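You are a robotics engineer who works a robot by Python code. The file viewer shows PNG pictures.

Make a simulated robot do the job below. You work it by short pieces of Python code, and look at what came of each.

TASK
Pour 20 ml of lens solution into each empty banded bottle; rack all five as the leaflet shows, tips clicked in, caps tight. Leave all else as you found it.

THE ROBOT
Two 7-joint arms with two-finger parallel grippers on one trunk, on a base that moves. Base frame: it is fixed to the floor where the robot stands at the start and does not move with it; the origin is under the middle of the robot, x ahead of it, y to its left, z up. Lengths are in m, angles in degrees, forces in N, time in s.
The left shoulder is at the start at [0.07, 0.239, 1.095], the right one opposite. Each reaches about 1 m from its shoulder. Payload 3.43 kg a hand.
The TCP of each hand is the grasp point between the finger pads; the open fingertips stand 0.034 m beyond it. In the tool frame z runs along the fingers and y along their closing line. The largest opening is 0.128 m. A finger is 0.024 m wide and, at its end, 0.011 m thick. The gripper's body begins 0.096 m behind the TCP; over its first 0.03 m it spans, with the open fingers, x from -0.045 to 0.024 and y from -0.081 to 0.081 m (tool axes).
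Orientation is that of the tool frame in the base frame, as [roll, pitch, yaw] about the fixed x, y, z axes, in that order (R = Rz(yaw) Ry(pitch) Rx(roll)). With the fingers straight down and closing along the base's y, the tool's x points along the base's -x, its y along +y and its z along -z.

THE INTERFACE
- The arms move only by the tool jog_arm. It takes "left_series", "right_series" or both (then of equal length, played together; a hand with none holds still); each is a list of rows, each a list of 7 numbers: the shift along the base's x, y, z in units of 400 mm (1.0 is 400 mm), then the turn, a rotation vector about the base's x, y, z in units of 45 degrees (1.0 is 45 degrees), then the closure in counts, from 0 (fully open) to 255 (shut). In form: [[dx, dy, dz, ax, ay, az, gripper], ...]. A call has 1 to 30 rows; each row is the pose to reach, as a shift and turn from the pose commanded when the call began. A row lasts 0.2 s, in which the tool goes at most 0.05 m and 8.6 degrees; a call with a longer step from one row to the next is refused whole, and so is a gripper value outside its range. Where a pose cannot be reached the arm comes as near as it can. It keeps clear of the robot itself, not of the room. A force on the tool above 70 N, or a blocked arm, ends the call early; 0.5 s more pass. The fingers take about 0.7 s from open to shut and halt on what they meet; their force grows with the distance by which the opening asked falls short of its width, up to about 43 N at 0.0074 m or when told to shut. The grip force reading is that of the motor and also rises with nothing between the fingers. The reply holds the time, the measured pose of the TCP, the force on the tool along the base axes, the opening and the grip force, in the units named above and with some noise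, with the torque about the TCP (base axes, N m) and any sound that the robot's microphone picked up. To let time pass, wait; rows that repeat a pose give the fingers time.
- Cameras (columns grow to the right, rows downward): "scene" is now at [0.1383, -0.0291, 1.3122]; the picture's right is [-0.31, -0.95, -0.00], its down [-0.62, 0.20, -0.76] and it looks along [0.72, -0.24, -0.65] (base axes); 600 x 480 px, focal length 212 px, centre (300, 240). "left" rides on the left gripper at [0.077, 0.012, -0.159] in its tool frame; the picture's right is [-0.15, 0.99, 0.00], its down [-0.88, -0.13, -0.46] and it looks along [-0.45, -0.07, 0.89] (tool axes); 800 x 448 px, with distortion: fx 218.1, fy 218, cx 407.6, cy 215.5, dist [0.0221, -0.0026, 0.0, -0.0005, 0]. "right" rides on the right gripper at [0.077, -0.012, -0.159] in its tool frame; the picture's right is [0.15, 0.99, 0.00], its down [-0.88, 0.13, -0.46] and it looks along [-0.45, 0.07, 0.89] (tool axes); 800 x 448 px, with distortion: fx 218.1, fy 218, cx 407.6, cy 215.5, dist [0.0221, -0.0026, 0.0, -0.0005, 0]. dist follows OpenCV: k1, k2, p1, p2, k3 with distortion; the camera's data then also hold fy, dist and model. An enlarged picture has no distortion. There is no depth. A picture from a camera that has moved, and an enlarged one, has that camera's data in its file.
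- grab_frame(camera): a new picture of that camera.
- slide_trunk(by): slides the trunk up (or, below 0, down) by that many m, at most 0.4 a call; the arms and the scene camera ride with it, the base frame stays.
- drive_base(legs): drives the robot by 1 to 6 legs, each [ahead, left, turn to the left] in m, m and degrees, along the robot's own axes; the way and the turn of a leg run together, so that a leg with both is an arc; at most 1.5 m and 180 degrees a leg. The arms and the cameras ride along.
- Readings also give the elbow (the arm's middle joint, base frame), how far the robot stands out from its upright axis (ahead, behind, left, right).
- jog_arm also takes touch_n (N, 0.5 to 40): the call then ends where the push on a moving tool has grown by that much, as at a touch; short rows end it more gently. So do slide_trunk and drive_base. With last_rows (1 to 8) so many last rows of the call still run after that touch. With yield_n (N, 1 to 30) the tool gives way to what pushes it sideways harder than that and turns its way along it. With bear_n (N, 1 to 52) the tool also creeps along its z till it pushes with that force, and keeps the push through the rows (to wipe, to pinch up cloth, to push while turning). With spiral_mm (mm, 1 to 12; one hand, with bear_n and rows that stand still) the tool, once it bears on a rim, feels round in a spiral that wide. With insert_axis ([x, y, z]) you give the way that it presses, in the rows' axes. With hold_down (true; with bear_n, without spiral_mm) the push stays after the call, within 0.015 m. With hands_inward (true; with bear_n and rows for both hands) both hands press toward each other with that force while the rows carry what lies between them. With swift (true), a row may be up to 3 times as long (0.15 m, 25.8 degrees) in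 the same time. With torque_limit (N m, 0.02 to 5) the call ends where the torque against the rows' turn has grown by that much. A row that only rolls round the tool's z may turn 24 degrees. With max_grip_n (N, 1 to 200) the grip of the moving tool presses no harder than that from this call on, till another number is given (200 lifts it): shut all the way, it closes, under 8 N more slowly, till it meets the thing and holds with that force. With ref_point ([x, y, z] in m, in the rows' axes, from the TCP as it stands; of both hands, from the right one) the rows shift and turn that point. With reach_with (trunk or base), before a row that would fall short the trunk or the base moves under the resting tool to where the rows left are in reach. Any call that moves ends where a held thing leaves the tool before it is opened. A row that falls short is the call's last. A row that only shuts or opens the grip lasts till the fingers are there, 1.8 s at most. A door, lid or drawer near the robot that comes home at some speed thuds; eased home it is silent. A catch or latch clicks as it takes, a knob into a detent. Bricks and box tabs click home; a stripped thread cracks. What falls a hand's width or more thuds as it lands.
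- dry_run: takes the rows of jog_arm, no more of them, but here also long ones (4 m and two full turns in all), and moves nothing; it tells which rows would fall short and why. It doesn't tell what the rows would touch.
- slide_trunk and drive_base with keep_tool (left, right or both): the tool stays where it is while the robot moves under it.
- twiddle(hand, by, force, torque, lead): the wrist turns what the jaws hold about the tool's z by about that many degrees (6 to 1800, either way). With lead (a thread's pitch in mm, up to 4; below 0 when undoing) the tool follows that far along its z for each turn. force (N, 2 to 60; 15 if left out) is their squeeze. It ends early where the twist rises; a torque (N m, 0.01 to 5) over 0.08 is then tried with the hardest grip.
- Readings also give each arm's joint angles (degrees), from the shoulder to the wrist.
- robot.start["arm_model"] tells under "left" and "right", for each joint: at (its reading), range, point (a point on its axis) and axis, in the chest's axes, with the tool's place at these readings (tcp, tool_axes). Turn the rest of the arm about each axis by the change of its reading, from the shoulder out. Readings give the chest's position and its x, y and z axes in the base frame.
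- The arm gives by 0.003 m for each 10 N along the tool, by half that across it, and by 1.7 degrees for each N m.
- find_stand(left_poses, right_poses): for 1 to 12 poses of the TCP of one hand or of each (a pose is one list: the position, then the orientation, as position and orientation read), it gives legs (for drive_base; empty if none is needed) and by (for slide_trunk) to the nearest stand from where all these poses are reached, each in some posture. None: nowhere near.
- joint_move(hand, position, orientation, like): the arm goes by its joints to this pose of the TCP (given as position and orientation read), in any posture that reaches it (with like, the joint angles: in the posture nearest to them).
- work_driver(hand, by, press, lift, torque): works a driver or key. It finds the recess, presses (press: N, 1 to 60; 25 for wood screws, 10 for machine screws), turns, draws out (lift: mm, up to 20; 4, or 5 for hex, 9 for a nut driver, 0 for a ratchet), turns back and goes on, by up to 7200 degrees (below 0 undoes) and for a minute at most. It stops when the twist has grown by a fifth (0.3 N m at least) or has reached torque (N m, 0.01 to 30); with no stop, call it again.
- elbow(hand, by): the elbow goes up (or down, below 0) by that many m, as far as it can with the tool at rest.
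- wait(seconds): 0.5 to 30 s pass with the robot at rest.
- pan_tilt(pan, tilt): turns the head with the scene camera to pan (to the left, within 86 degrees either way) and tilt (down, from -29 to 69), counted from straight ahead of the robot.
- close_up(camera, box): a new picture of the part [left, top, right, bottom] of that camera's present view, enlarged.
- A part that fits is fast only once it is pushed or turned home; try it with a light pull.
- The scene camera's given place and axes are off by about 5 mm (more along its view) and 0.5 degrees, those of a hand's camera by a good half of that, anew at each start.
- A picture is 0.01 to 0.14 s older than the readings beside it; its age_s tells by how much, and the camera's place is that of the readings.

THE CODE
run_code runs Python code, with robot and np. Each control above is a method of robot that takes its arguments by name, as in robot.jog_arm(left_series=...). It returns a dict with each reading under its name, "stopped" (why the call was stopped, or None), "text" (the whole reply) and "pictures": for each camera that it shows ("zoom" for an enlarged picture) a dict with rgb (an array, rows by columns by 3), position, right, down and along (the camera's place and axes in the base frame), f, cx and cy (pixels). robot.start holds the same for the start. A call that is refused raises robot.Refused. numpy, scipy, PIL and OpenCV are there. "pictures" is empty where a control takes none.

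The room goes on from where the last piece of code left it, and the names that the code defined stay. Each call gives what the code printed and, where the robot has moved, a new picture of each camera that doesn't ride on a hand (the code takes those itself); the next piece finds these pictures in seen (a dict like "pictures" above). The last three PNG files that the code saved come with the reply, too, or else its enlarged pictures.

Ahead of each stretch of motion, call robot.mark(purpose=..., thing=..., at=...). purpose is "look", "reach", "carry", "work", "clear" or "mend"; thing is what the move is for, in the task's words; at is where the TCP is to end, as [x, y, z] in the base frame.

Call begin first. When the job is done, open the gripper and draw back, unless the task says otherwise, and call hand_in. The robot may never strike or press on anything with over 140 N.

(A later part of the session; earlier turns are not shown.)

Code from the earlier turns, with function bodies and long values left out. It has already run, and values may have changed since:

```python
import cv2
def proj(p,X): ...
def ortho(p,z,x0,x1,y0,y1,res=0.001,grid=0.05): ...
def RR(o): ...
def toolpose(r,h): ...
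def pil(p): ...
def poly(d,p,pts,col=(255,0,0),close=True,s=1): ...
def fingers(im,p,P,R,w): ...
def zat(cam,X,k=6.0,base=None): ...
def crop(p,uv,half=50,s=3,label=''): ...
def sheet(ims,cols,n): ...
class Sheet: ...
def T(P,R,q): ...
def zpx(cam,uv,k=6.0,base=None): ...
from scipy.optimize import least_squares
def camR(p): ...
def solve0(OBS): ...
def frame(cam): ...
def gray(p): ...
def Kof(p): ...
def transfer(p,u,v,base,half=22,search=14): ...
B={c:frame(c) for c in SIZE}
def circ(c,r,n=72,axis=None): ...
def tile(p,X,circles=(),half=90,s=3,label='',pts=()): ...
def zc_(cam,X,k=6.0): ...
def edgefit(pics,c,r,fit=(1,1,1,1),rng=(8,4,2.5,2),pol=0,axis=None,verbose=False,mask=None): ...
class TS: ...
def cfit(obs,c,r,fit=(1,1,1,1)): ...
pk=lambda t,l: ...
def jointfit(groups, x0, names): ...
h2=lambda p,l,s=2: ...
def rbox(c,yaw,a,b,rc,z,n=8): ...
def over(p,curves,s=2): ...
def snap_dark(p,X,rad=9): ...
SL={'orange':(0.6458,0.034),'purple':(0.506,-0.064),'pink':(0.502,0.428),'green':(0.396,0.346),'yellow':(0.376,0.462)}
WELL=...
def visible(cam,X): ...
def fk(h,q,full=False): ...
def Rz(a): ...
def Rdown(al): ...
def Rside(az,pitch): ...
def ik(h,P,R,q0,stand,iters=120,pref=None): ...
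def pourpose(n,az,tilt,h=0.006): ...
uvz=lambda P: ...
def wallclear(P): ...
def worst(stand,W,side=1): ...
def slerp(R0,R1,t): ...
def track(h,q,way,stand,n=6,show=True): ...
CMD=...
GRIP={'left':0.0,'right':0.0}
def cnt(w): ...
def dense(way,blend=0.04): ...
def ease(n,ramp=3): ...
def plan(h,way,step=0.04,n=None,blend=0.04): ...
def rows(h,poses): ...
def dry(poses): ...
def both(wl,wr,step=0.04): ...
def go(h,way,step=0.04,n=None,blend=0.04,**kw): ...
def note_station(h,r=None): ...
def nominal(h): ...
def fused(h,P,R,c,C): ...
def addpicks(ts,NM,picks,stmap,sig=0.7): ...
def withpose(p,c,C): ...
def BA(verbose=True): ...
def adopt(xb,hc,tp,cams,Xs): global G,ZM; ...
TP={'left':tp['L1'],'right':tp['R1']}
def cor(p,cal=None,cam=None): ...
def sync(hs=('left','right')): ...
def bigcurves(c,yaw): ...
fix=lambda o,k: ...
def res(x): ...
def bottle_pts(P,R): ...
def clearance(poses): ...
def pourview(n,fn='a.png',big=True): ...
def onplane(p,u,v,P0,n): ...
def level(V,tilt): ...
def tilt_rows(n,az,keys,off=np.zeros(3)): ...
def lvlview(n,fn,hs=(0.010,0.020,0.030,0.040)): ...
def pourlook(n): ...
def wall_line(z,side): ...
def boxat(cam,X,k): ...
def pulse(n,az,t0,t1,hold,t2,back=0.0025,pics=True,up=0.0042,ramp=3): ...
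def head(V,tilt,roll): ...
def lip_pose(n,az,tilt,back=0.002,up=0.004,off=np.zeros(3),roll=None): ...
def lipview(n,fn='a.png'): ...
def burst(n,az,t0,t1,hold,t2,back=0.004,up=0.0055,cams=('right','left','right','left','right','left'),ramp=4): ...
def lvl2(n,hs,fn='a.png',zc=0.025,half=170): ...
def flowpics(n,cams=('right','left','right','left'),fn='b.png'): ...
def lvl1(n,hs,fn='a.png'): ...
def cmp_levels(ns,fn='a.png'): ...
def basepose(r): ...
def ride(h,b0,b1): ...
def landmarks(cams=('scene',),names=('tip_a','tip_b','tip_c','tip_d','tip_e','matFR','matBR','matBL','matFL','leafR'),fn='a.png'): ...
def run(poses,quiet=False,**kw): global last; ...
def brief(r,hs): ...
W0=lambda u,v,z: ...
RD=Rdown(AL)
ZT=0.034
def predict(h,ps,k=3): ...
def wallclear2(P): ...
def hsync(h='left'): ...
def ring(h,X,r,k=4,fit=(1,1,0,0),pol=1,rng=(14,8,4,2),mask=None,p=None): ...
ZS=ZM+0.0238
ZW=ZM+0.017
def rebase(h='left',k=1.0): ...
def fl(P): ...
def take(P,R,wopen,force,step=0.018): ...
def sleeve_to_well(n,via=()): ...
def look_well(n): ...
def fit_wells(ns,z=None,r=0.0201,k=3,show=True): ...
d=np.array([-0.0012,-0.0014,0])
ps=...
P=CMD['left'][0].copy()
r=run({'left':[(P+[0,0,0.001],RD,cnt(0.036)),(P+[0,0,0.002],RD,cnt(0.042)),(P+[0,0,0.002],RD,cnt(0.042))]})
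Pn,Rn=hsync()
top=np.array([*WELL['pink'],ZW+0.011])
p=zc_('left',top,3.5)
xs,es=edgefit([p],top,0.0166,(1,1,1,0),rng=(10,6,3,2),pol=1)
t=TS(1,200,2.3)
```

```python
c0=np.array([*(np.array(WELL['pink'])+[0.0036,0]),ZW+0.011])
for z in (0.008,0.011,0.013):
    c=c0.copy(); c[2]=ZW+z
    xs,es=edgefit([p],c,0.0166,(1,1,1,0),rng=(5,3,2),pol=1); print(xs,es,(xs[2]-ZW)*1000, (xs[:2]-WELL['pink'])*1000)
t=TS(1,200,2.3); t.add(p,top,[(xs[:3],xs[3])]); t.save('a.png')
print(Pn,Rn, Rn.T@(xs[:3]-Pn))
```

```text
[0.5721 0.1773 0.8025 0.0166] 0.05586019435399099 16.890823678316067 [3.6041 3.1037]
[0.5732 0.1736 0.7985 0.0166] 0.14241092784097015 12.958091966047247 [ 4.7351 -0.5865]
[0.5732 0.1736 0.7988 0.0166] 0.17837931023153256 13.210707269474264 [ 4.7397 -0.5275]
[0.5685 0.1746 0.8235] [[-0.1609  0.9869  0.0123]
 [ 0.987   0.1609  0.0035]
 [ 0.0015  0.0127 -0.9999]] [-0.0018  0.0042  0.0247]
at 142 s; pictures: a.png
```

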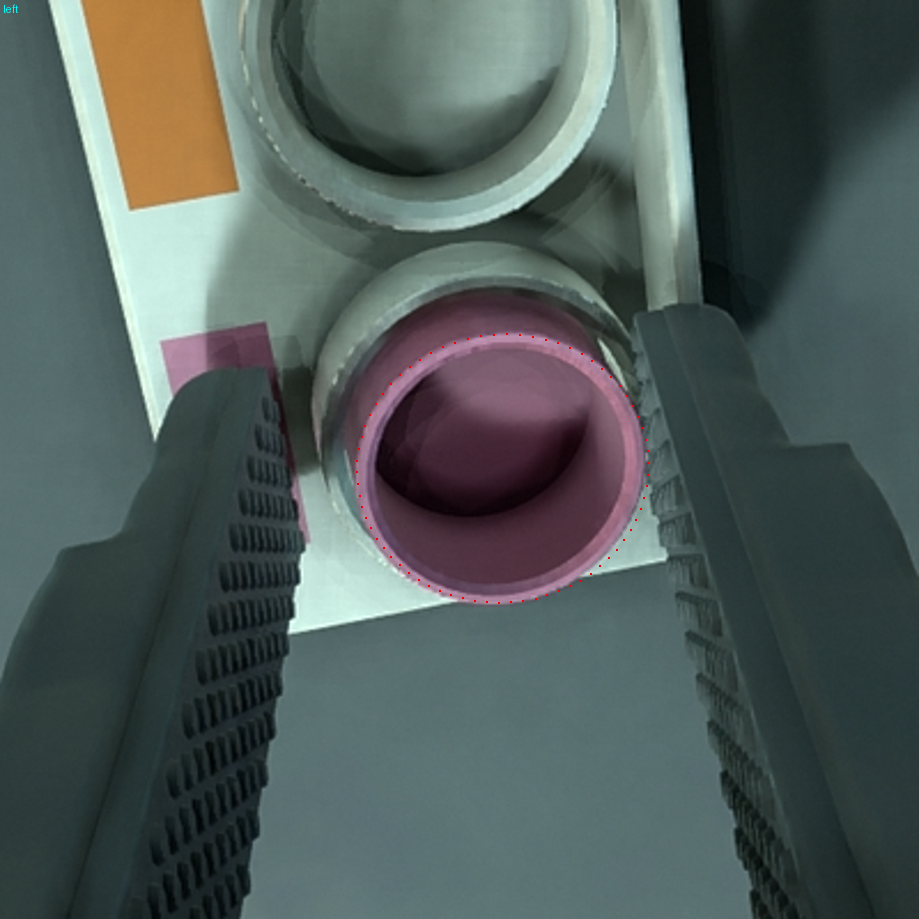

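```python
CMD['left'][0][2]=0.8208
P=CMD['left'][0].copy()
robot.mark(purpose='clear',thing='pink sleeve',at=fl([P[0],P[1],0.85]))
r=run({'left':[(P+[0,0,z],RD,cnt(0.042)) for z in (0.002,0.004,0.007,0.012,0.02,0.028,0.031)]})
print(r['text'][-400:])
Pn,Rn=hsync(); print(Pn-CMD['left'][0])
o=fit_wells(['orange','yellow'],show=True)
top=np.array([*WELL['pink'],ZW+0.010]); p=zc_('left',top,3.5)
xs,es=edgefit([p],top,0.0166,(1,1,1,0),rng=(8,5,3,2),pol=1); print(xs,es,(xs[2]-ZW)*1000, (xs[:2]-WELL['pink'])*1000)
t=TS(1,200,2.3); t.add(p,top,[(xs[:3],xs[3])]); t.save('a.png')
```

```text
t 143.6
 left P [0.5673 0.1759 0.8499] dP(mm) [ 0.8  1.4 -1.9] dR [-0.1 -0.2  0. ] F [-0.4, 0.1, -0.1] T [0.0, 0.02, 0.0] w 0.0417 gf 0.0 q [86, 21, -86, 96, 87, -92, -31] elbow uvz [0.42 0.31 1.07]
103.6]
right_elbow: [0.2419, -0.7314, 1.182]
left joints allow a turn about the tool's z of: [140.0, -200.0]
trunk travel left (down, up): [-0.577, 0.363]
robot x, y, heading: [0.0439, -0.1212, 25.9]
stands out: [0.67, 0.299, 0.425, 0.697]
chest position: [0.0481, -0.1255, 1.097]
chest axes: [[0.8993, 0.4374, -0.0026], [-0.4374, 0.8993, 0.0017], [0.0031, -0.0004, 1.0]]
head pan, tilt: [20.1, 42.0]
[ 0.0009  0.0005 -0.0015]
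orange shift mm [-0.13 -0.16] r 0.02034 0.13
yellow shift mm [-0.15  0.14] r 0.02035 0.21
[0.5689 0.1744 0.7978 0.0166] 0.11264600905847735 12.237027464132577 [0.4449 0.2438]
at 144 s; pictures: scene, b.png, a.png
```

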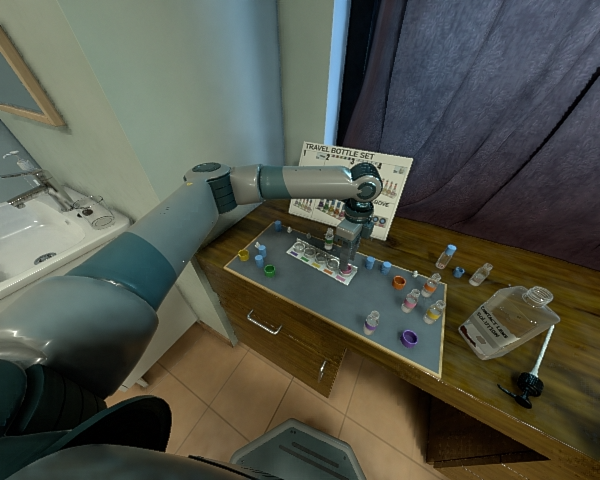

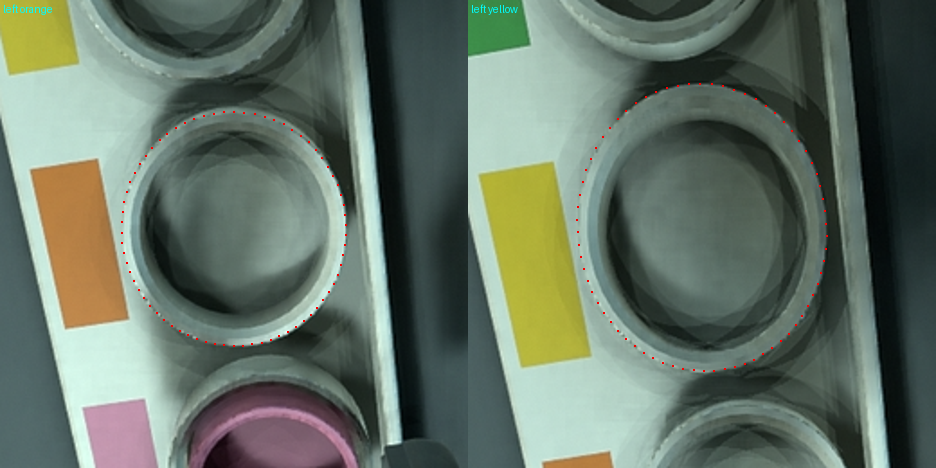

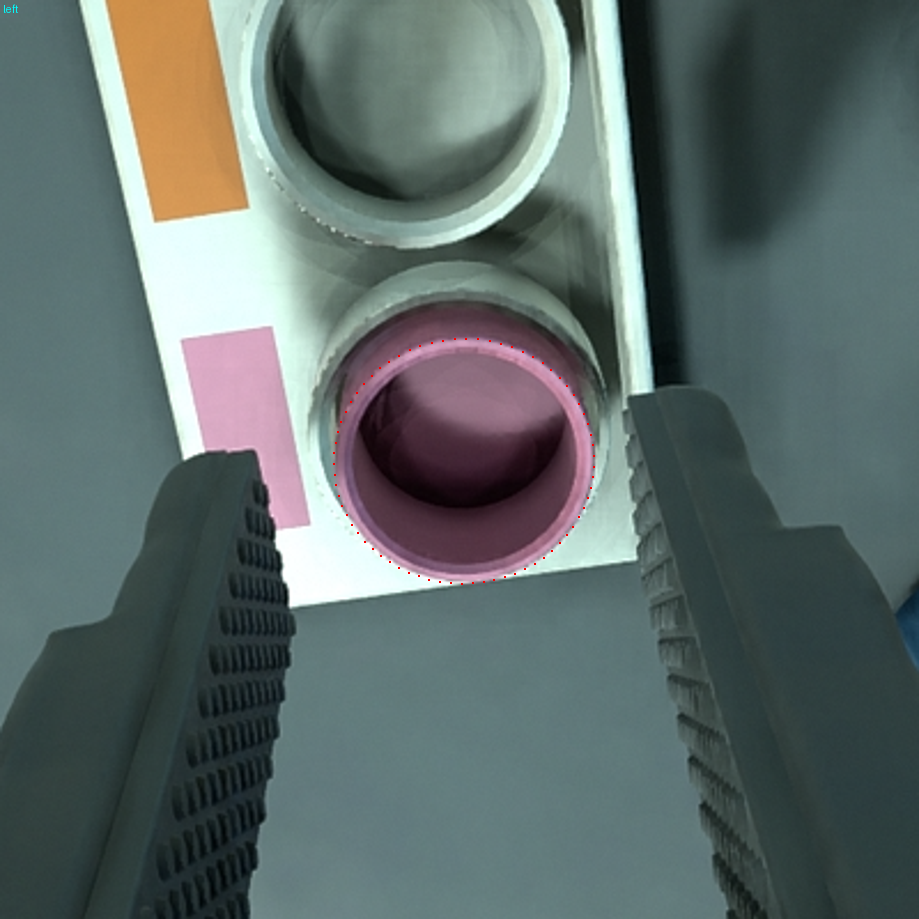

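```python
CMD['left'][0][2]-=0.0015
t=TS(2,150,3)
for m in ['purple','green']:
    X=np.array([*WELL[m],ZW]); p=zc_('left',X,5)
    x,e=edgefit([p],X,0.0203,(1,1,0,0),rng=(6,3,2),pol=1); print(m,x,e)
    t.add(p,x[:3],[(x[:3],0.0203),(x[:3]-[0,0,0.012],0.0171),(x[:3]-[0,0,0.014],0.0171)],m)
t.save('a.png')
B['scene']=frame('scene')
t=TS(2,100,4.5)
for m in ['pink','yellow']:
    X=np.array([*WELL[m],ZW]); p=zc_('scene',X,6)
    t.add(p,X,[(X,0.0203),(X+[0,0,0.012],0.0166),(X-[0,0,0.014],0.0203)] if m=='pink' else [(X,0.0203),(X-[0,0,0.014],0.0171)],m)
t.save('b.png')
```

```text
code16:34: RuntimeWarning: invalid value encountered in divide
  j=g.argmax(1); m=g.max(1); wt=np.clip(m/np.percentile(m,60),0,1)*(j>0)*(j<g.shape[1]-1)
Traceback (most recent call last):
  File "code95", line 5, in <module>
    x,e=edgefit([p],X,0.0203,(1,1,0,0),rng=(6,3,2),pol=1); print(m,x,e)
        ~~~~~~~^^^^^^^^^^^^^^^^^^^^^^^^^^^^^^^^^^^^^^^^^^
  File "code16", line 40, in edgefit
    o=least_squares(res,x[fit],x_scale=0.001,loss='cauchy',f_scale=max(0.5,w/4)); x[fit]=o.x
ValueError: Residuals are not finite in the initial point.
at 144 s; pictures: 650_zoom.png
```

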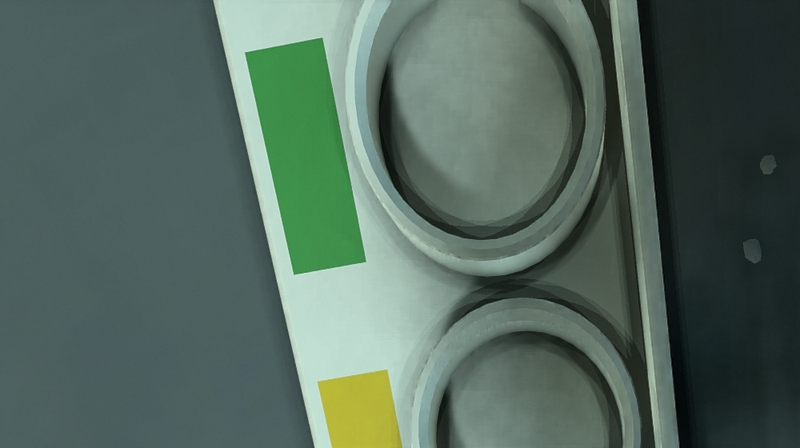

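```python
B['scene']=frame('scene')
t=TS(2,60,7.5)
for m in ['pink','yellow']:
    X=np.array([*WELL[m],ZW]); p=zc_('scene',X,6)
    t.add(p,X,[],m)
for m in ['pink','yellow']:
    X=np.array([*WELL[m],ZW]); p=zc_('scene',X,6)
    t.add(p,X,[(X,0.0203),(X+[0,0,0.012],0.0166),(X-[0,0,0.014],0.0203)] if m=='pink' else [(X,0.0203),(X-[0,0,0.014],0.0171)],m)
t.save('b.png')
print(p['position'],p['f'])
```

```text
[ 0.1577 -0.0378  1.3067] 1275.2
at 144 s; pictures: b.png
```

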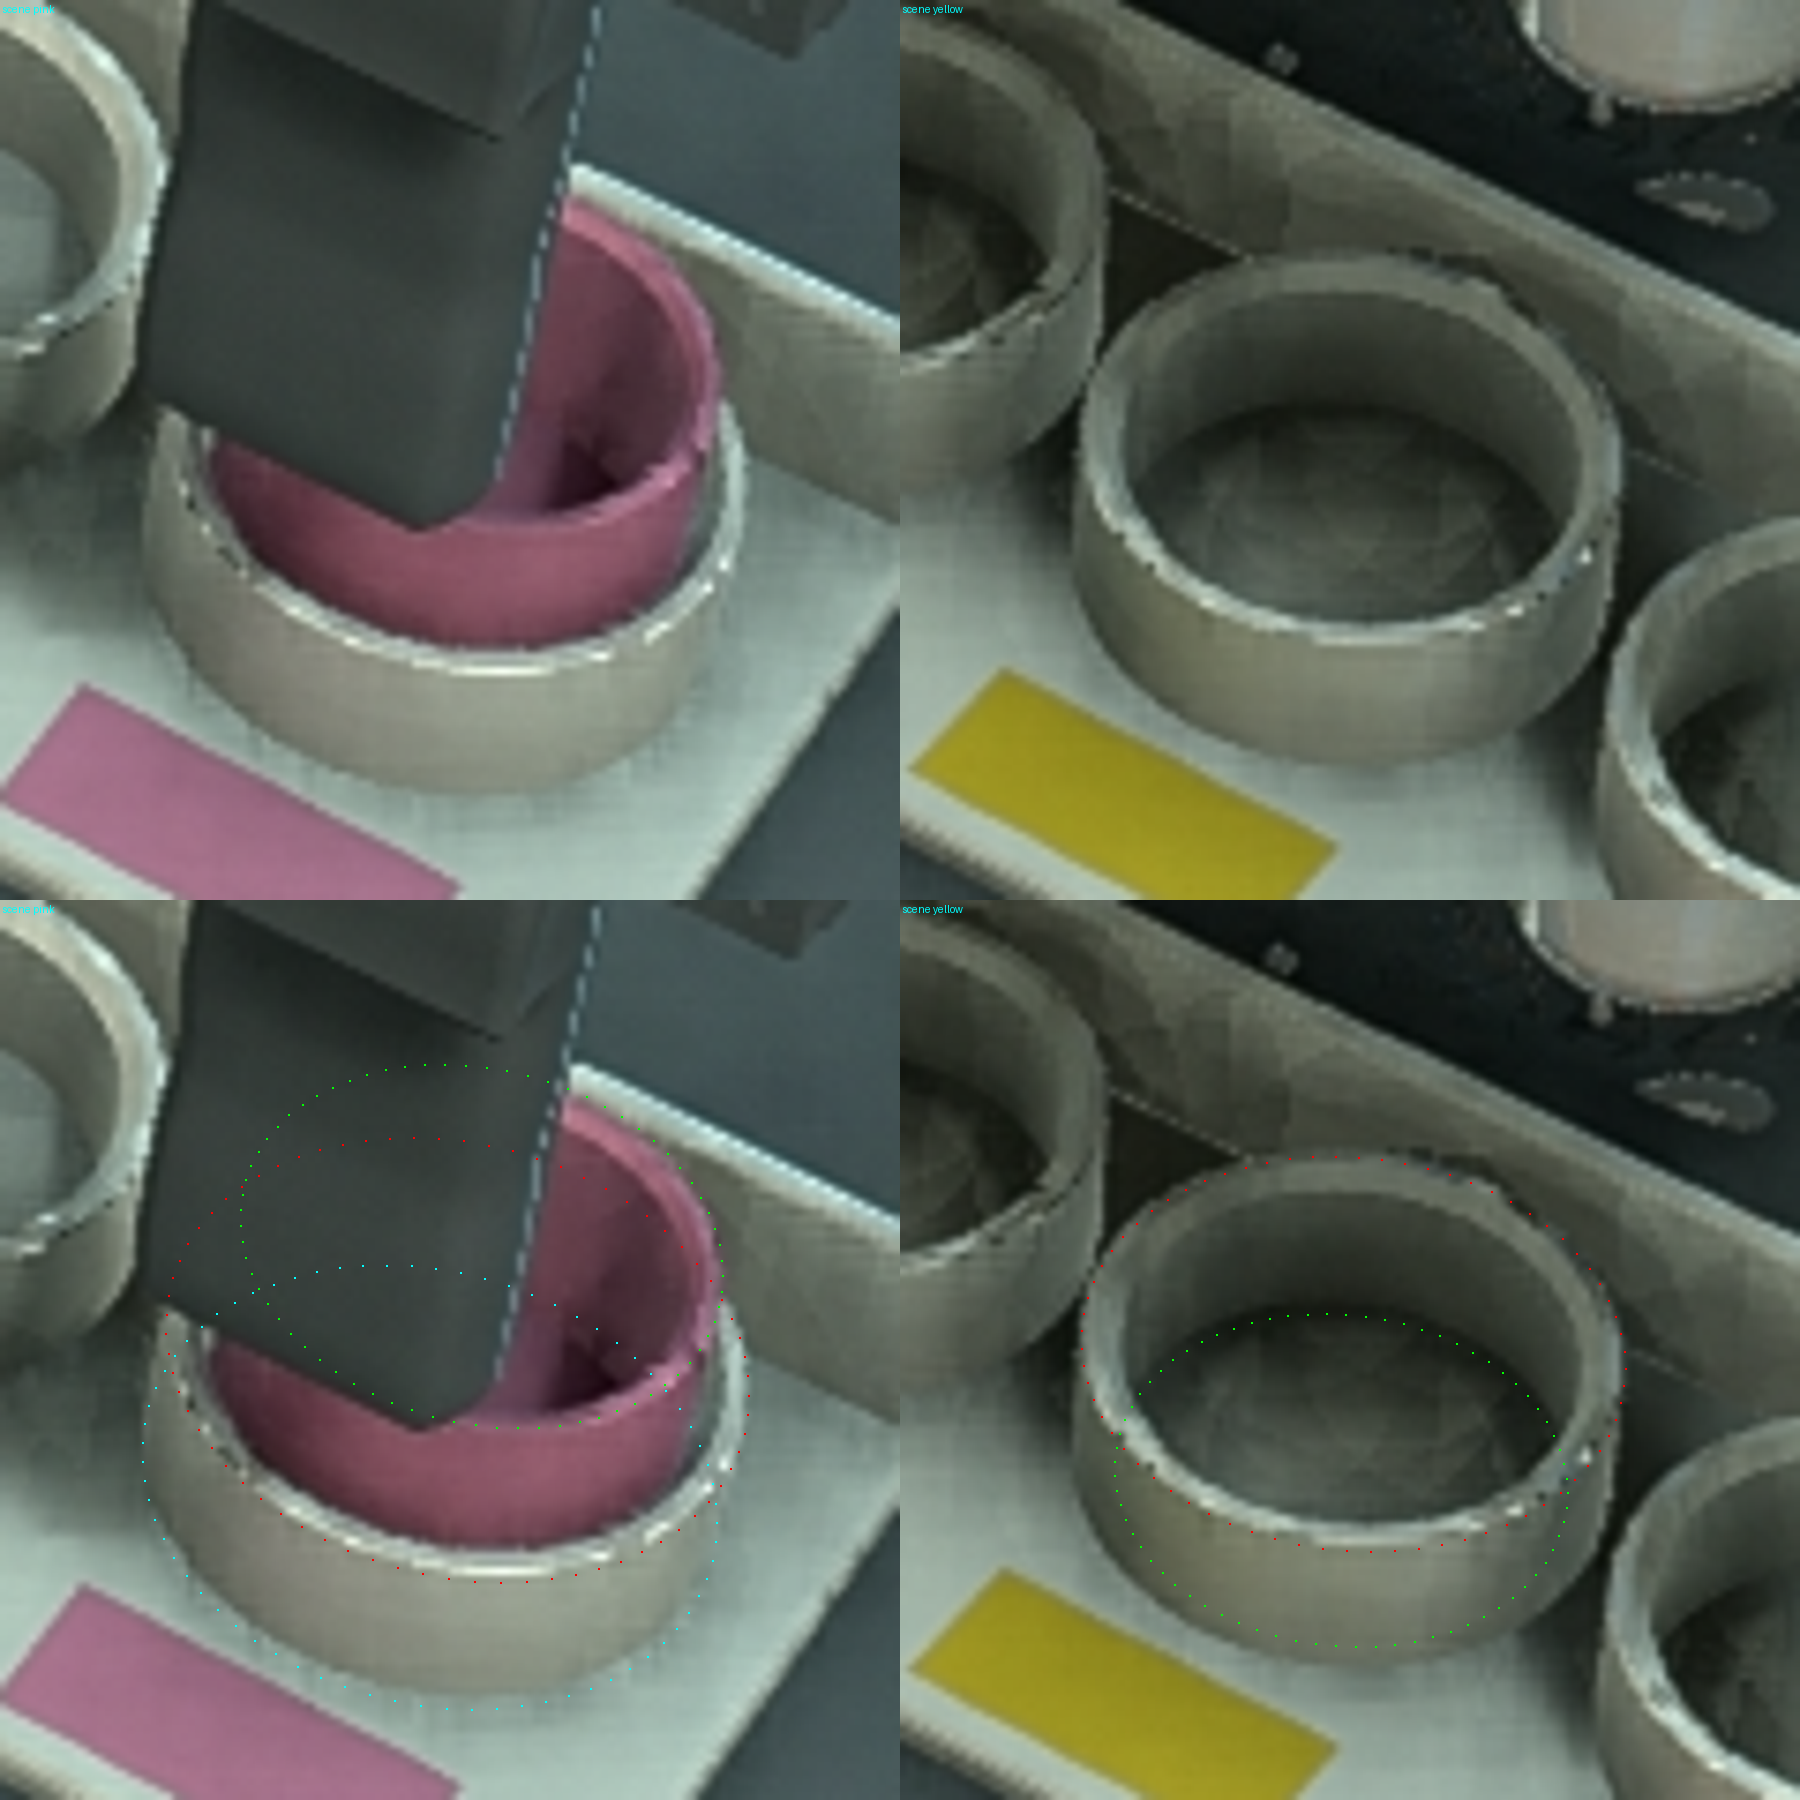

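```python
SG=0.006; WD=0.0132
def to_sleeve(n,via,w=0.048):
    hov=np.array([*SL[n][:2],ZS+ZT+0.010])
    robot.mark(purpose='reach',thing=n+' sleeve',at=fl(hov-[0,0,0.010+SG]))
    go('left',[(np.array(v),RD,cnt(w),0.03) for v in via]+[(hov,RD,cnt(w))],0.045)
    return look_sleeve(n)
def look_sleeve(n):
    P,R=hsync(); X=np.array([*SL[n][:2],ZS]); p=zc_('left',X,3.5)
    def vis(p,Q): return np.ones(len(Q))
    x,e=edgefit([p],X,0.0166,(1,1,0,0),rng=(16,10,6,3,2),pol=0)
    x2,e2=edgefit([p],x[:3],0.0166,(1,1,0,1),rng=(2,2),pol=0)
    t=TS(1,200,2); t.add(p,x[:3],[(x[:3],x[3])],n); t.save('a.png')
    print(n,'shift',((x[:2]-X[:2])*1000).round(1),round(e,2),'r',x2[3].round(5),'in tool',(R.T@(x[:3]-P)*1000).round(1))
    return x[:3]
print(SL)
X=to_sleeve('orange',[(0.575,0.155,0.862),(0.640,0.045,0.862)])
```

```text
{'orange': array([0.6452, 0.0338]), 'purple': array([ 0.5048, -0.0631]), 'pink': array([0.5017, 0.4241]), 'green': array([0.3957, 0.3426]), 'yellow': array([0.3759, 0.46  ])}
t 145.4
 left P [0.6475 0.0358 0.835 ] dP(mm) [ 2.3  2.  -1.4] dR [-0.1 -0.   0. ] F [0.4, 0.3, 0.3] T [-0.02, 0.01, 0.03] w 0.0477 gf 0.1 q [86, -1, -87, 76, 85, -92, -31] elbow uvz [0.46 0.15 1.06]
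orange shift [ 0.3 -0.8] 0.14 r 0.0166 in tool [-1.9 -2.7 44.2]
at 145 s; pictures: scene, a.png
```

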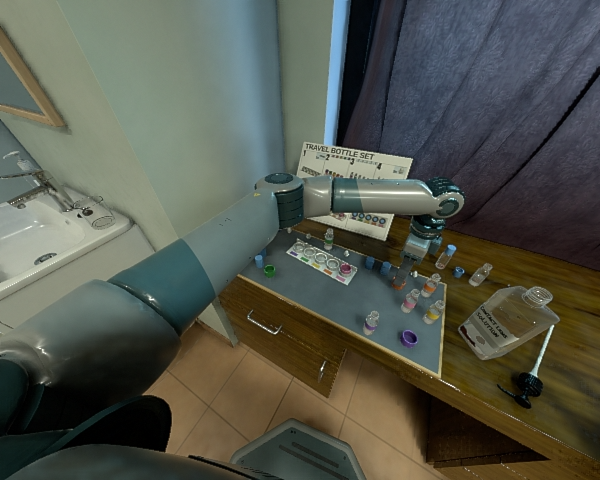

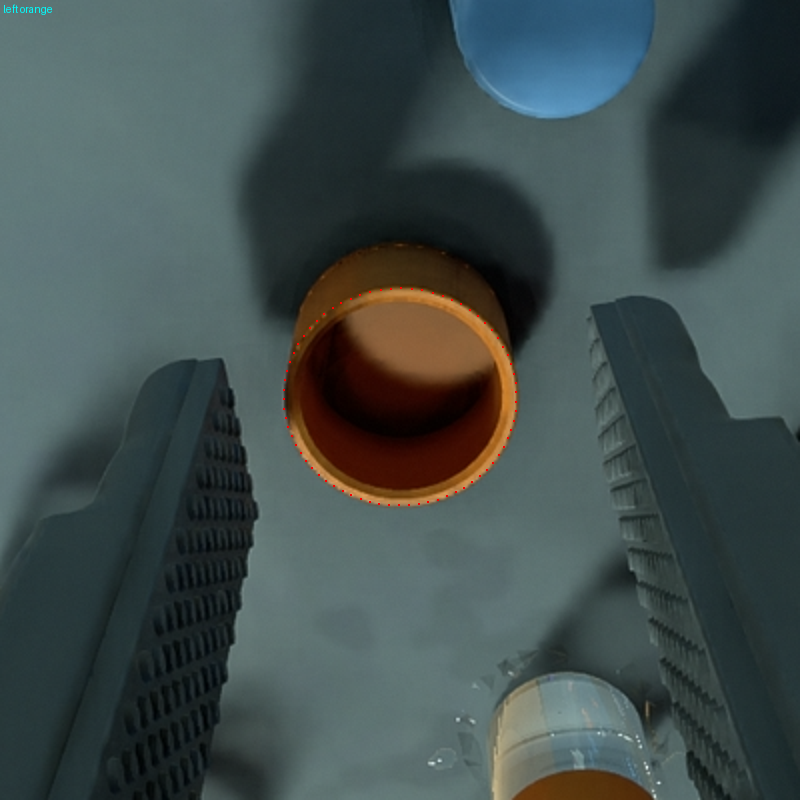

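```python
HELD={}
def resync(h='left'): CMD[h][0]=TP[h][0].copy()
def grab_sleeve(n,X,w=0.048):
    resync(); P=X+[0,0,ZT-SG]; take(P,RD,w,20)
    P,R=hsync(); top=P+R@[0,0,ZT-SG]; p=zc_('left',top,3.5)
    notpads=lambda p,Q:(np.abs((Q-P)@R[:,0])>0.008)*1.0
    xs,es=edgefit([p],top,0.0166,(1,1,1,0),rng=(10,6,3,2),pol=0,mask=notpads)
    xz,ez=edgefit([p],np.r_[xs[:2],ZS],0.0166,(1,1,0,0),rng=(4,3,2),pol=0,mask=notpads)
    HELD['top']=R.T@(xs[:3]-P); print('held top in tool',(HELD['top']*1000).round(1),'with z fixed',(R.T@(xz[:3]-P)*1000).round(1))
def carry_sleeve(n,via=(),zt=0.878):
    P0=CMD['left'][0].copy(); off=RD@HELD['top']; hov=np.array([*WELL[n],ZW+0.007+0.0238])-off
    robot.mark(purpose='carry',thing=n+' sleeve into its well',at=fl(hov-[0,0,0.018]))
    way=[(np.array([P0[0],P0[1],zt]),RD,None,0.03)]+[(np.array(v),RD,None,0.03) for v in via]+[(np.array([hov[0],hov[1],min(zt,0.878)]),RD,None,0.03),(hov,RD)]
    go('left',way,0.042); return aim_sleeve(n)
ROW=['pink','orange','yellow','green','purple']
def aim_sleeve(n):
    P,R=hsync(); top=P+R@HELD['top']; p=zc_('left',top-[0,0,0.012],3.5)
    notpads=lambda p,Q:(np.abs((Q-P)@R[:,0])>0.008)*1.0
    xs,es=edgefit([p],top,0.0166,(1,1,1,0),rng=(4,3,2),pol=0,mask=notpads)
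    i=ROW.index(n); sh=[]
    nb=[m for m in ROW[i+1:i+3]]
    o=fit_wells(nb) if nb else {}
    sh=[o[m]-np.array(WELL[m]) for m in nb]
    W=np.array([*WELL[n],ZW]); W0=W.copy()
    if sh: W[:2]+=np.mean(sh,0)
    near=lambda p,Q:((Q-W)@R[:,0]>0.009)*1.0
    xw,ew=edgefit([p],W,0.0203,(1,1,0,0),rng=(6,4,2),pol=1,mask=near)
    print('own rim shift',((xw[:2]-W0[:2])*1000).round(2))
    bot=xs[:3]+R[:,2]*0.0238
    t=TS(1,200,2.3); t.add(p,top-[0,0,0.012],[(xs[:3],xs[3]),(xw[:3],0.0203),(bot,0.0166)]); t.save('a.png')
    if not sh: W=xw[:3]
    print('top in tool',(R.T@(xs[:3]-P)*1000).round(1),'bottom - well (mm)',((bot-W)*1000).round(1),'by own rim',((bot-xw[:3])*1000).round(1))
    return bot-W
grab_sleeve('orange',X)
d=carry_sleeve('orange')
```

```text
t 147.9
 left P [0.6475 0.0332 0.8194] dP(mm) [ 2.   0.2 -1. ] dR [0.1 0.2 0. ] F [-0.04, 0.09, 0.05] T [0.0, 0.04, 0.02] w 0.0314 gf 21.3 q [84, -1, -88, 75, 84, -91, -31] elbow uvz [0.46 0.15 1.05]
held top in tool [-2.   0.3 33.8] with z fixed [-0.6 -0.1 27. ]
t 150.4
 left P [0.5606 0.2225 0.8488] dP(mm) [-0.1  0.9 -1.4] dR [-0.1 -0.   0. ] F [0.1, 0.3, 0.3] T [0.03, -0.01, 0.0] w 0.0314 gf 20.9 q [86, 26, -86, 96, 87, -92, -36] elbow uvz [0.4  0.34 1.07]
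yellow shift mm [ 0.52 -0.78] r 0.02023 0.12
green shift mm [ 0.44 -0.86] r 0.02024 0.18
own rim shift [0.88 1.29]
top in tool [-2.4  0.2 34.7] bottom - well (mm) [-0.8  0.5  4.4] by own rim [-1.2 -1.6  4.4]
at 150 s; pictures: scene, b.png, a.png
```

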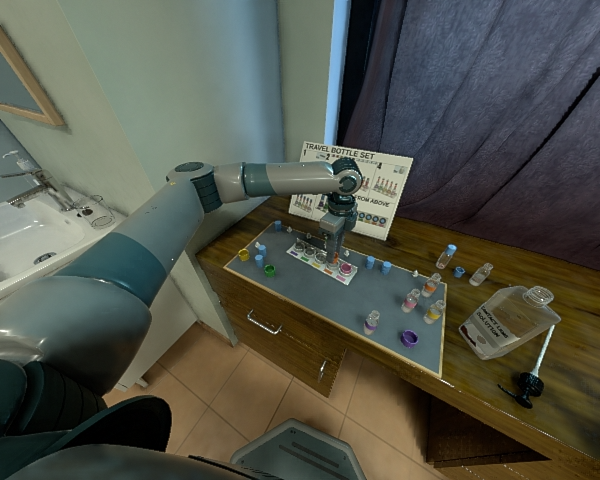

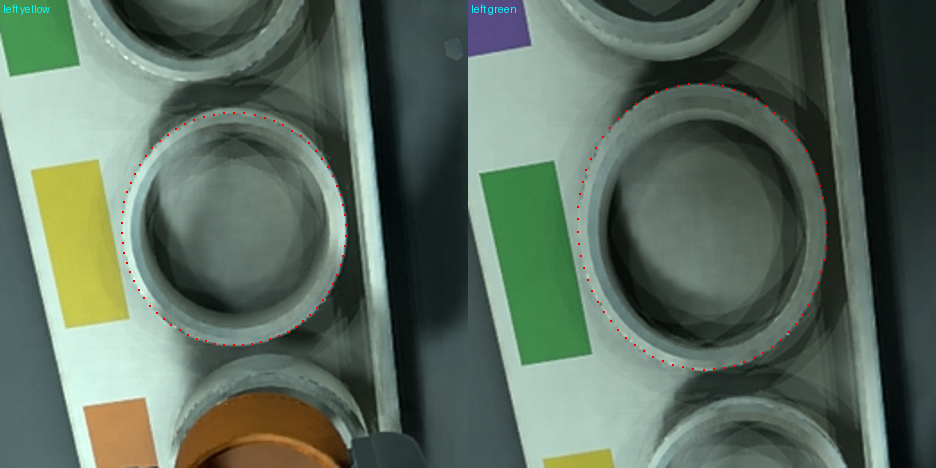

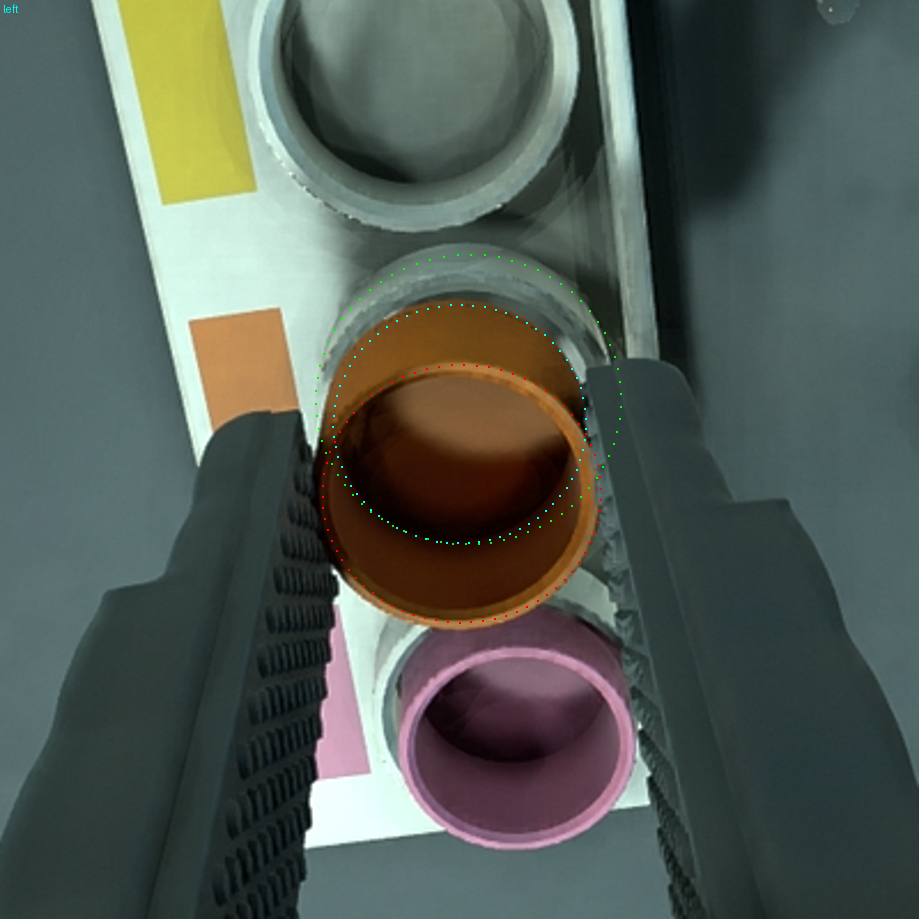

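```python
HELD['top']=np.array([-0.0006,-0.0001,0.0275])
def fit_held(r,loc,k=3.5,pol=0,free=False,rng=(3,2,1.5),gap=0.008):
    P,R=TP['left']; top=P+R@loc; p=zc_('left',top,k)
    notpads=lambda p,Q:(np.abs((Q-P)@R[:,0])>gap)*1.0
    xs,es=edgefit([p],top,r,(1,1,1 if free else 0,0),rng=rng,pol=pol,mask=notpads)
    return xs[:3],R.T@(xs[:3]-P),p
P,R=TP['left']
for free in (False,True):
    c,l,p=fit_held(0.0166,HELD['top'],free=free); print(free,(l*1000).round(1))
    W=np.array([*WELL['orange'],ZW])+[0.0005,-0.0008,0]; print(((c+R[:,2]*0.0238-W)*1000).round(1))
c,l,p=fit_held(0.0166,HELD['top'])
t=TS(1,130,3.5); t.add(p,c-[0,0,0.008],[(c,0.0166),(W,0.0203),(c+R[:,2]*0.0238,0.0166)]); t.save('a.png')
```

```text
False [-0.3  0.6 27.5]
[-0.8  2.6 11.6]
True [-1.4  0.3 31.1]
[-0.9  1.4  8. ]
at 150 s; pictures: a.png
```

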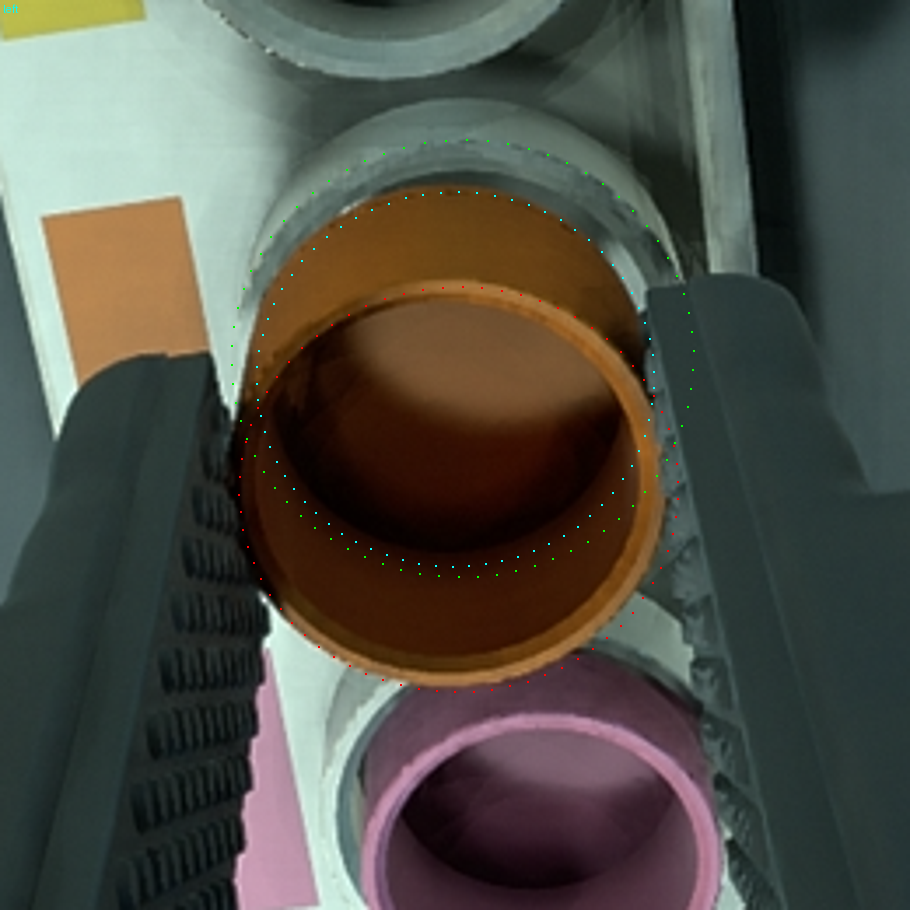

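```python
def chroma(p,ref):
    im=np.asarray(p['rgb']).astype('float32')+4; ch=im/im.sum(2,keepdims=True)
    d=np.linalg.norm(ch-ref,axis=2); return d
def outline_fit(p,c,R,r,h,free=True,rng=(10,5,3),show=None):
    "held tube with top centre c, axis R[:,2]: near bottom arc + far top arc, by colour"
    im=np.asarray(p['rgb']).astype('float32')+4; ch=im/im.sum(2,keepdims=True)
    a=np.radians(np.arange(-30,31,5)); q=proj(p,c+R[:,2]*h*0.5+r*(np.outer(np.cos(a),R[:,0])+np.outer(np.sin(a),R[:,1]))).astype(int)
    ref=np.median(ch[q[:,1],q[:,0]],0); d=np.linalg.norm(ch-ref,axis=2); d0=np.linalg.norm(ref-1/3)
    D=cv2.GaussianBlur(np.clip(d/d0,0,1).astype('float32'),(0,0),0.7)
    a=np.radians(np.arange(-60,61,3)); U=np.outer(np.cos(a),R[:,0])+np.outer(np.sin(a),R[:,1])
    def arcs(c): return [c+R[:,2]*h+r*U, c-r*U]
    x=np.array(c,float)
    for w in rng:
        data=[]
        for Q,cc in zip(arcs(x),(x+R[:,2]*h,x)):
            uv=proj(p,Q); t=np.gradient(uv,axis=0); n=np.c_[t[:,1],-t[:,0]]; n/=np.linalg.norm(n,axis=1)[:,None]
            if np.mean(np.sum(n*(uv-proj(p,cc[None])),1))<0: n=-n
            s=np.arange(-w-1,w+1.01,0.25); S=(uv[:,None]+n[:,None]*s[None,:,None]).astype('float32')
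            v=cv2.remap(D,S[...,0],S[...,1],cv2.INTER_LINEAR); g=v[:,8:]-v[:,:-8]; j=g.argmax(1); m=g.max(1)
            data.append((uv+n*s[4:-4][j][:,None],n,np.clip(m/0.3,0,1)*(j>0)*(j<g.shape[1]-1)))
        def res(y):
            z=x+R@np.r_[y[:2],y[2] if free else 0]
            return np.concatenate([np.sum((proj(p,Q)-e)*n,1)*wt for Q,(e,n,wt) in zip(arcs(z),data)]+[[y[2]*1e-3]])
        o=least_squares(res,np.zeros(3),x_scale=0.001,loss='cauchy',f_scale=max(0.5,w/4)); x=x+R@np.r_[o.x[:2],o.x[2] if free else 0]
    return x,float(np.median(np.abs(o.fun))),D
for free in (False,True):
    c2,e,D=outline_fit(p,c,R,0.0166,0.0238,free); print((R.T@(c2-P)*1000).round(2),e,((c2+R[:,2]*0.0238-W)*1000).round(1))
t=TS(1,130,3.5); t.add(p,c-[0,0,0.008],[(c2,0.0166),(W,0.0203),(c2+R[:,2]*0.0238,0.0166)]); t.save('a.png')
```

```text
[ 0.38 -0.   27.5 ] 0.24856893295319327 [-1.5  3.2 11.6]
[ 0.53  0.01 27.13] 0.23981739490571755 [-1.5  3.3 12. ]
at 150 s; pictures: a.png
```

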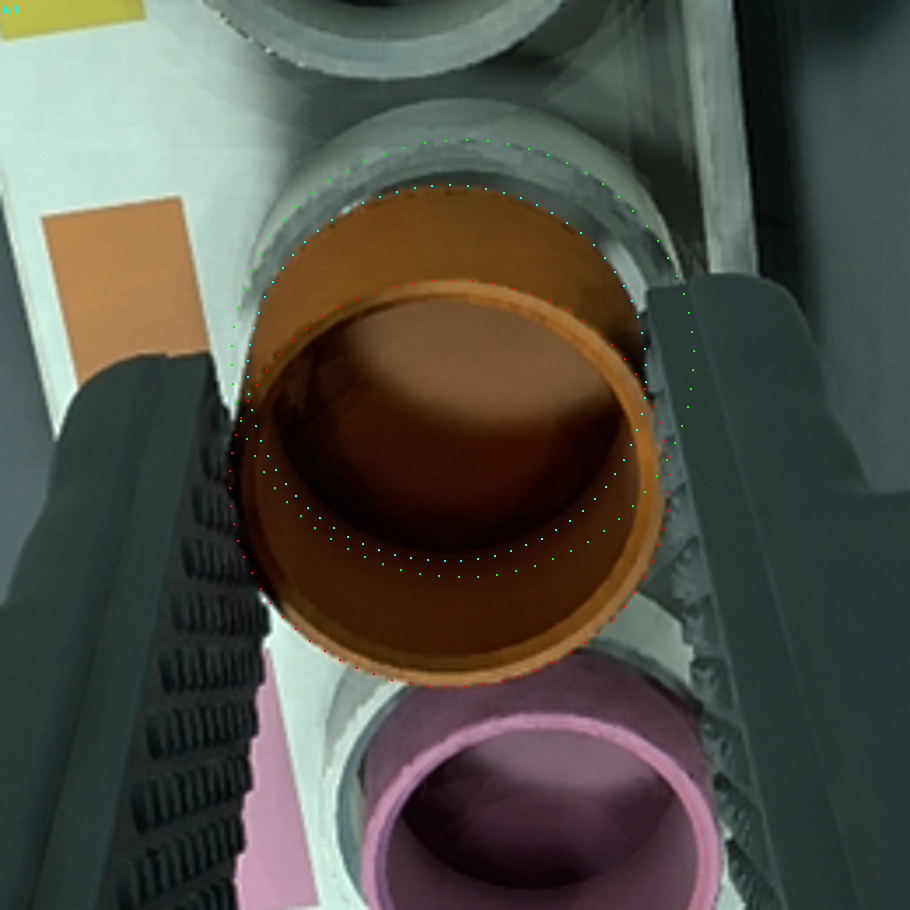

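```python
HELD['top']=R.T@(c2-P)
def well_now(n):
    "the target well's centre in the present left picture, from its visible neighbours"
    i=ROW.index(n); nb=ROW[i+1:i+3]; o=fit_wells(nb) if nb else {}
    sh=[o[m]-np.array(WELL[m]) for m in nb]
    return np.array([*(np.array(WELL[n])+(np.mean(sh,0) if sh else 0)),ZW])
def aim_sleeve(n,rng=(5,3)):
    P,R=hsync(); top=P+R@HELD['top']; p=zc_('left',top-[0,0,0.012],3.5)
    c,e,_=outline_fit(p,top,R,0.0166,0.0238,True,rng); W=well_now(n); bot=c+R[:,2]*0.0238
    t=TS(1,130,3.5); t.add(p,c-[0,0,0.008],[(c,0.0166),(W,0.0203),(bot,0.0166)]); t.save('a.png')
    print('top in tool',(R.T@(c-P)*1000).round(1),round(e,2),'bottom - well (mm)',((bot-W)*1000).round(1))
    return bot-W
def nudge(d,z,h='left',R=None):
    "take out the side offset d while sinking to z above the rim"
    P=CMD[h][0].copy(); Q=P-[d[0],d[1],d[2]-z]; R=CMD[h][1] if R is None else R
    return run({h:[(P+(Q-P)*[0.7,0.7,0.4],R,GRIP[h]),(P+(Q-P)*[1,1,0.8],R,GRIP[h]),(Q,R,GRIP[h])]})
nudge(np.array([-0.0015,0.00325,0.0118]),0.003)
d=aim_sleeve('orange')
```

```text
t 151.3
 left P [0.561  0.2187 0.8405] dP(mm) [-1.2  0.4 -0.9] dR [-0.1 -0.   0. ] F [0.6, -0.2, -0.7] T [0.05, -0.01, -0.02] w 0.0314 gf 20.8 q [86, 25, -86, 96, 86, -92, -36] elbow uvz [0.41 0.33 1.07]
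yellow shift mm [-0.07 -0.05] r 0.02021 0.2
green shift mm [-0.19 -0.05] r 0.0203 0.26
top in tool [ 0.8  0.  26.4] 0.28 bottom - well (mm) [-0.  -0.1  4.9]
at 151 s; pictures: scene, b.png, a.png
```

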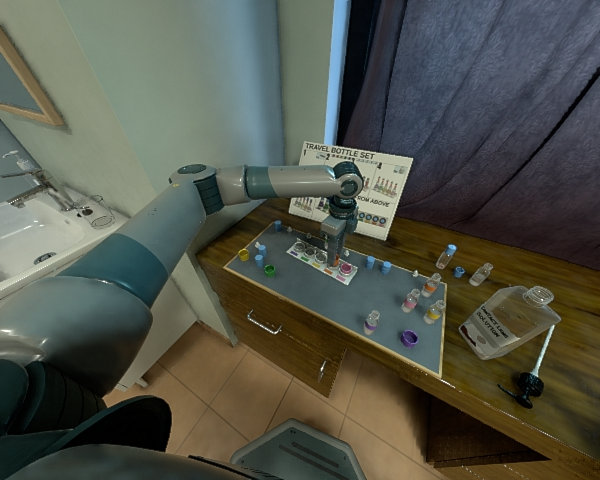

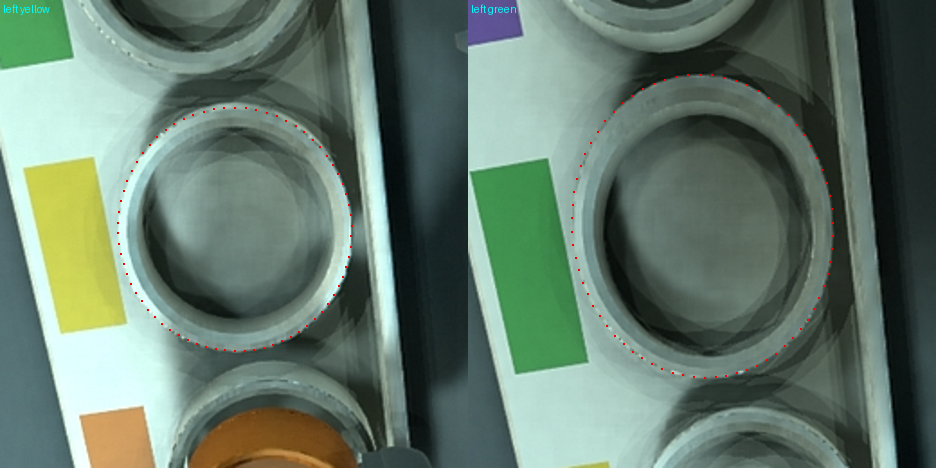

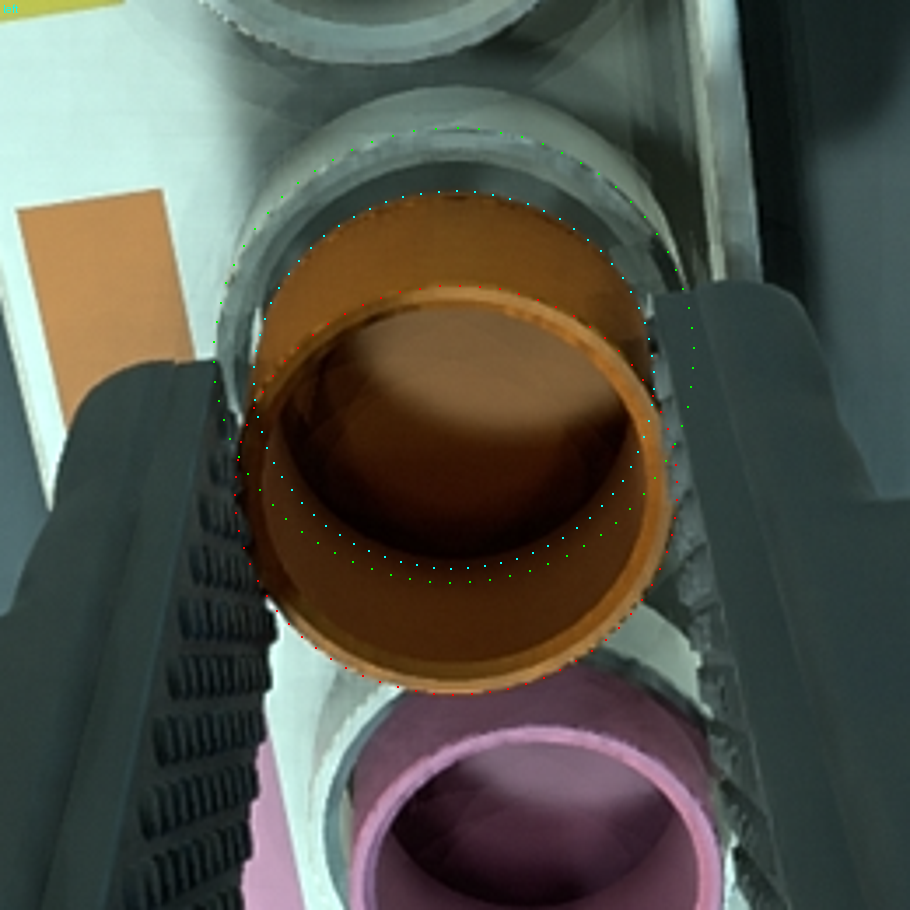

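```python
def insert(depth,d=(0,0),touch=12,h='left'):
    P=CMD[h][0].copy(); R=CMD[h][1]; n=int(np.ceil(depth/0.0045))
    return run({h:[(P-[d[0],d[1],depth*(i+1)/n],R,GRIP[h]) for i in range(n)]},touch_n=touch)
robot.mark(purpose='work',thing='slide the orange sleeve into its well',at=fl(CMD['left'][0]-[0,0,0.015]))
r=insert(0.015)
```

```text
t 152.5
 left P [0.5625 0.2179 0.8253] dP(mm) [ 0.3 -0.4 -1.1] dR [-0.2  0.1  0. ] F [-0.1, -0.4, -0.9] T [0.01, -0.01, 0.01] w 0.0314 gf 20.8 q [84, 25, -87, 96, 85, -91, -36] elbow uvz [0.4  0.34 1.06]
at 152 s; pictures: scene
```

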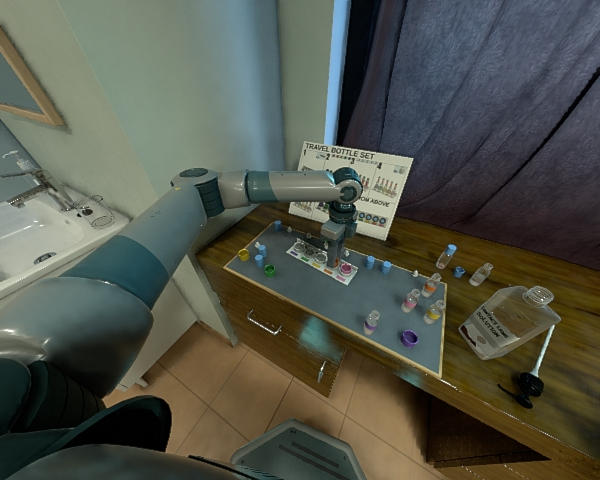

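```python
def release(thing,w,h='left'):
    P=CMD[h][0].copy(); robot.mark(purpose='clear',thing=thing,at=fl(P+[0,0,0.02]))
    return run({h:[(P,CMD[h][1],cnt(w))]},quiet=True)
hsync(); resync(); release('orange sleeve',0.040)
P=CMD['left'][0]
X=to_sleeve('purple',[(P[0],P[1],0.862),(0.535,0.09,0.905),(0.505,-0.063,0.905)])
B['scene']=frame('scene'); t=TS(1,100,4.5); Xc=np.array([*WELL['orange'],ZW]); p=zc_('scene',Xc,6)
t.add(p,Xc,[(np.array([*WELL[m],ZW+0.0106]),0.0166) for m in ('pink','orange')]); t.save('b.png')
```

```text
t 156.1
 left P [ 0.5019 -0.0648  0.8359] dP(mm) [-2.9 -1.7 -0.5] dR [-0.2 -0.1  0. ] F [-0.2, -0.3, 1.2] T [-0.03, -0.01, 0.02] w 0.0477 gf 0.1 q [86, -2, -89, 104, 86, -92, -1] elbow uvz [0.46 0.14 1.06]
purple shift [-0.2  0.1] 0.27 r 0.01652 in tool [ 2.  2. 44.]
at 156 s; pictures: scene, a.png, b.png
```

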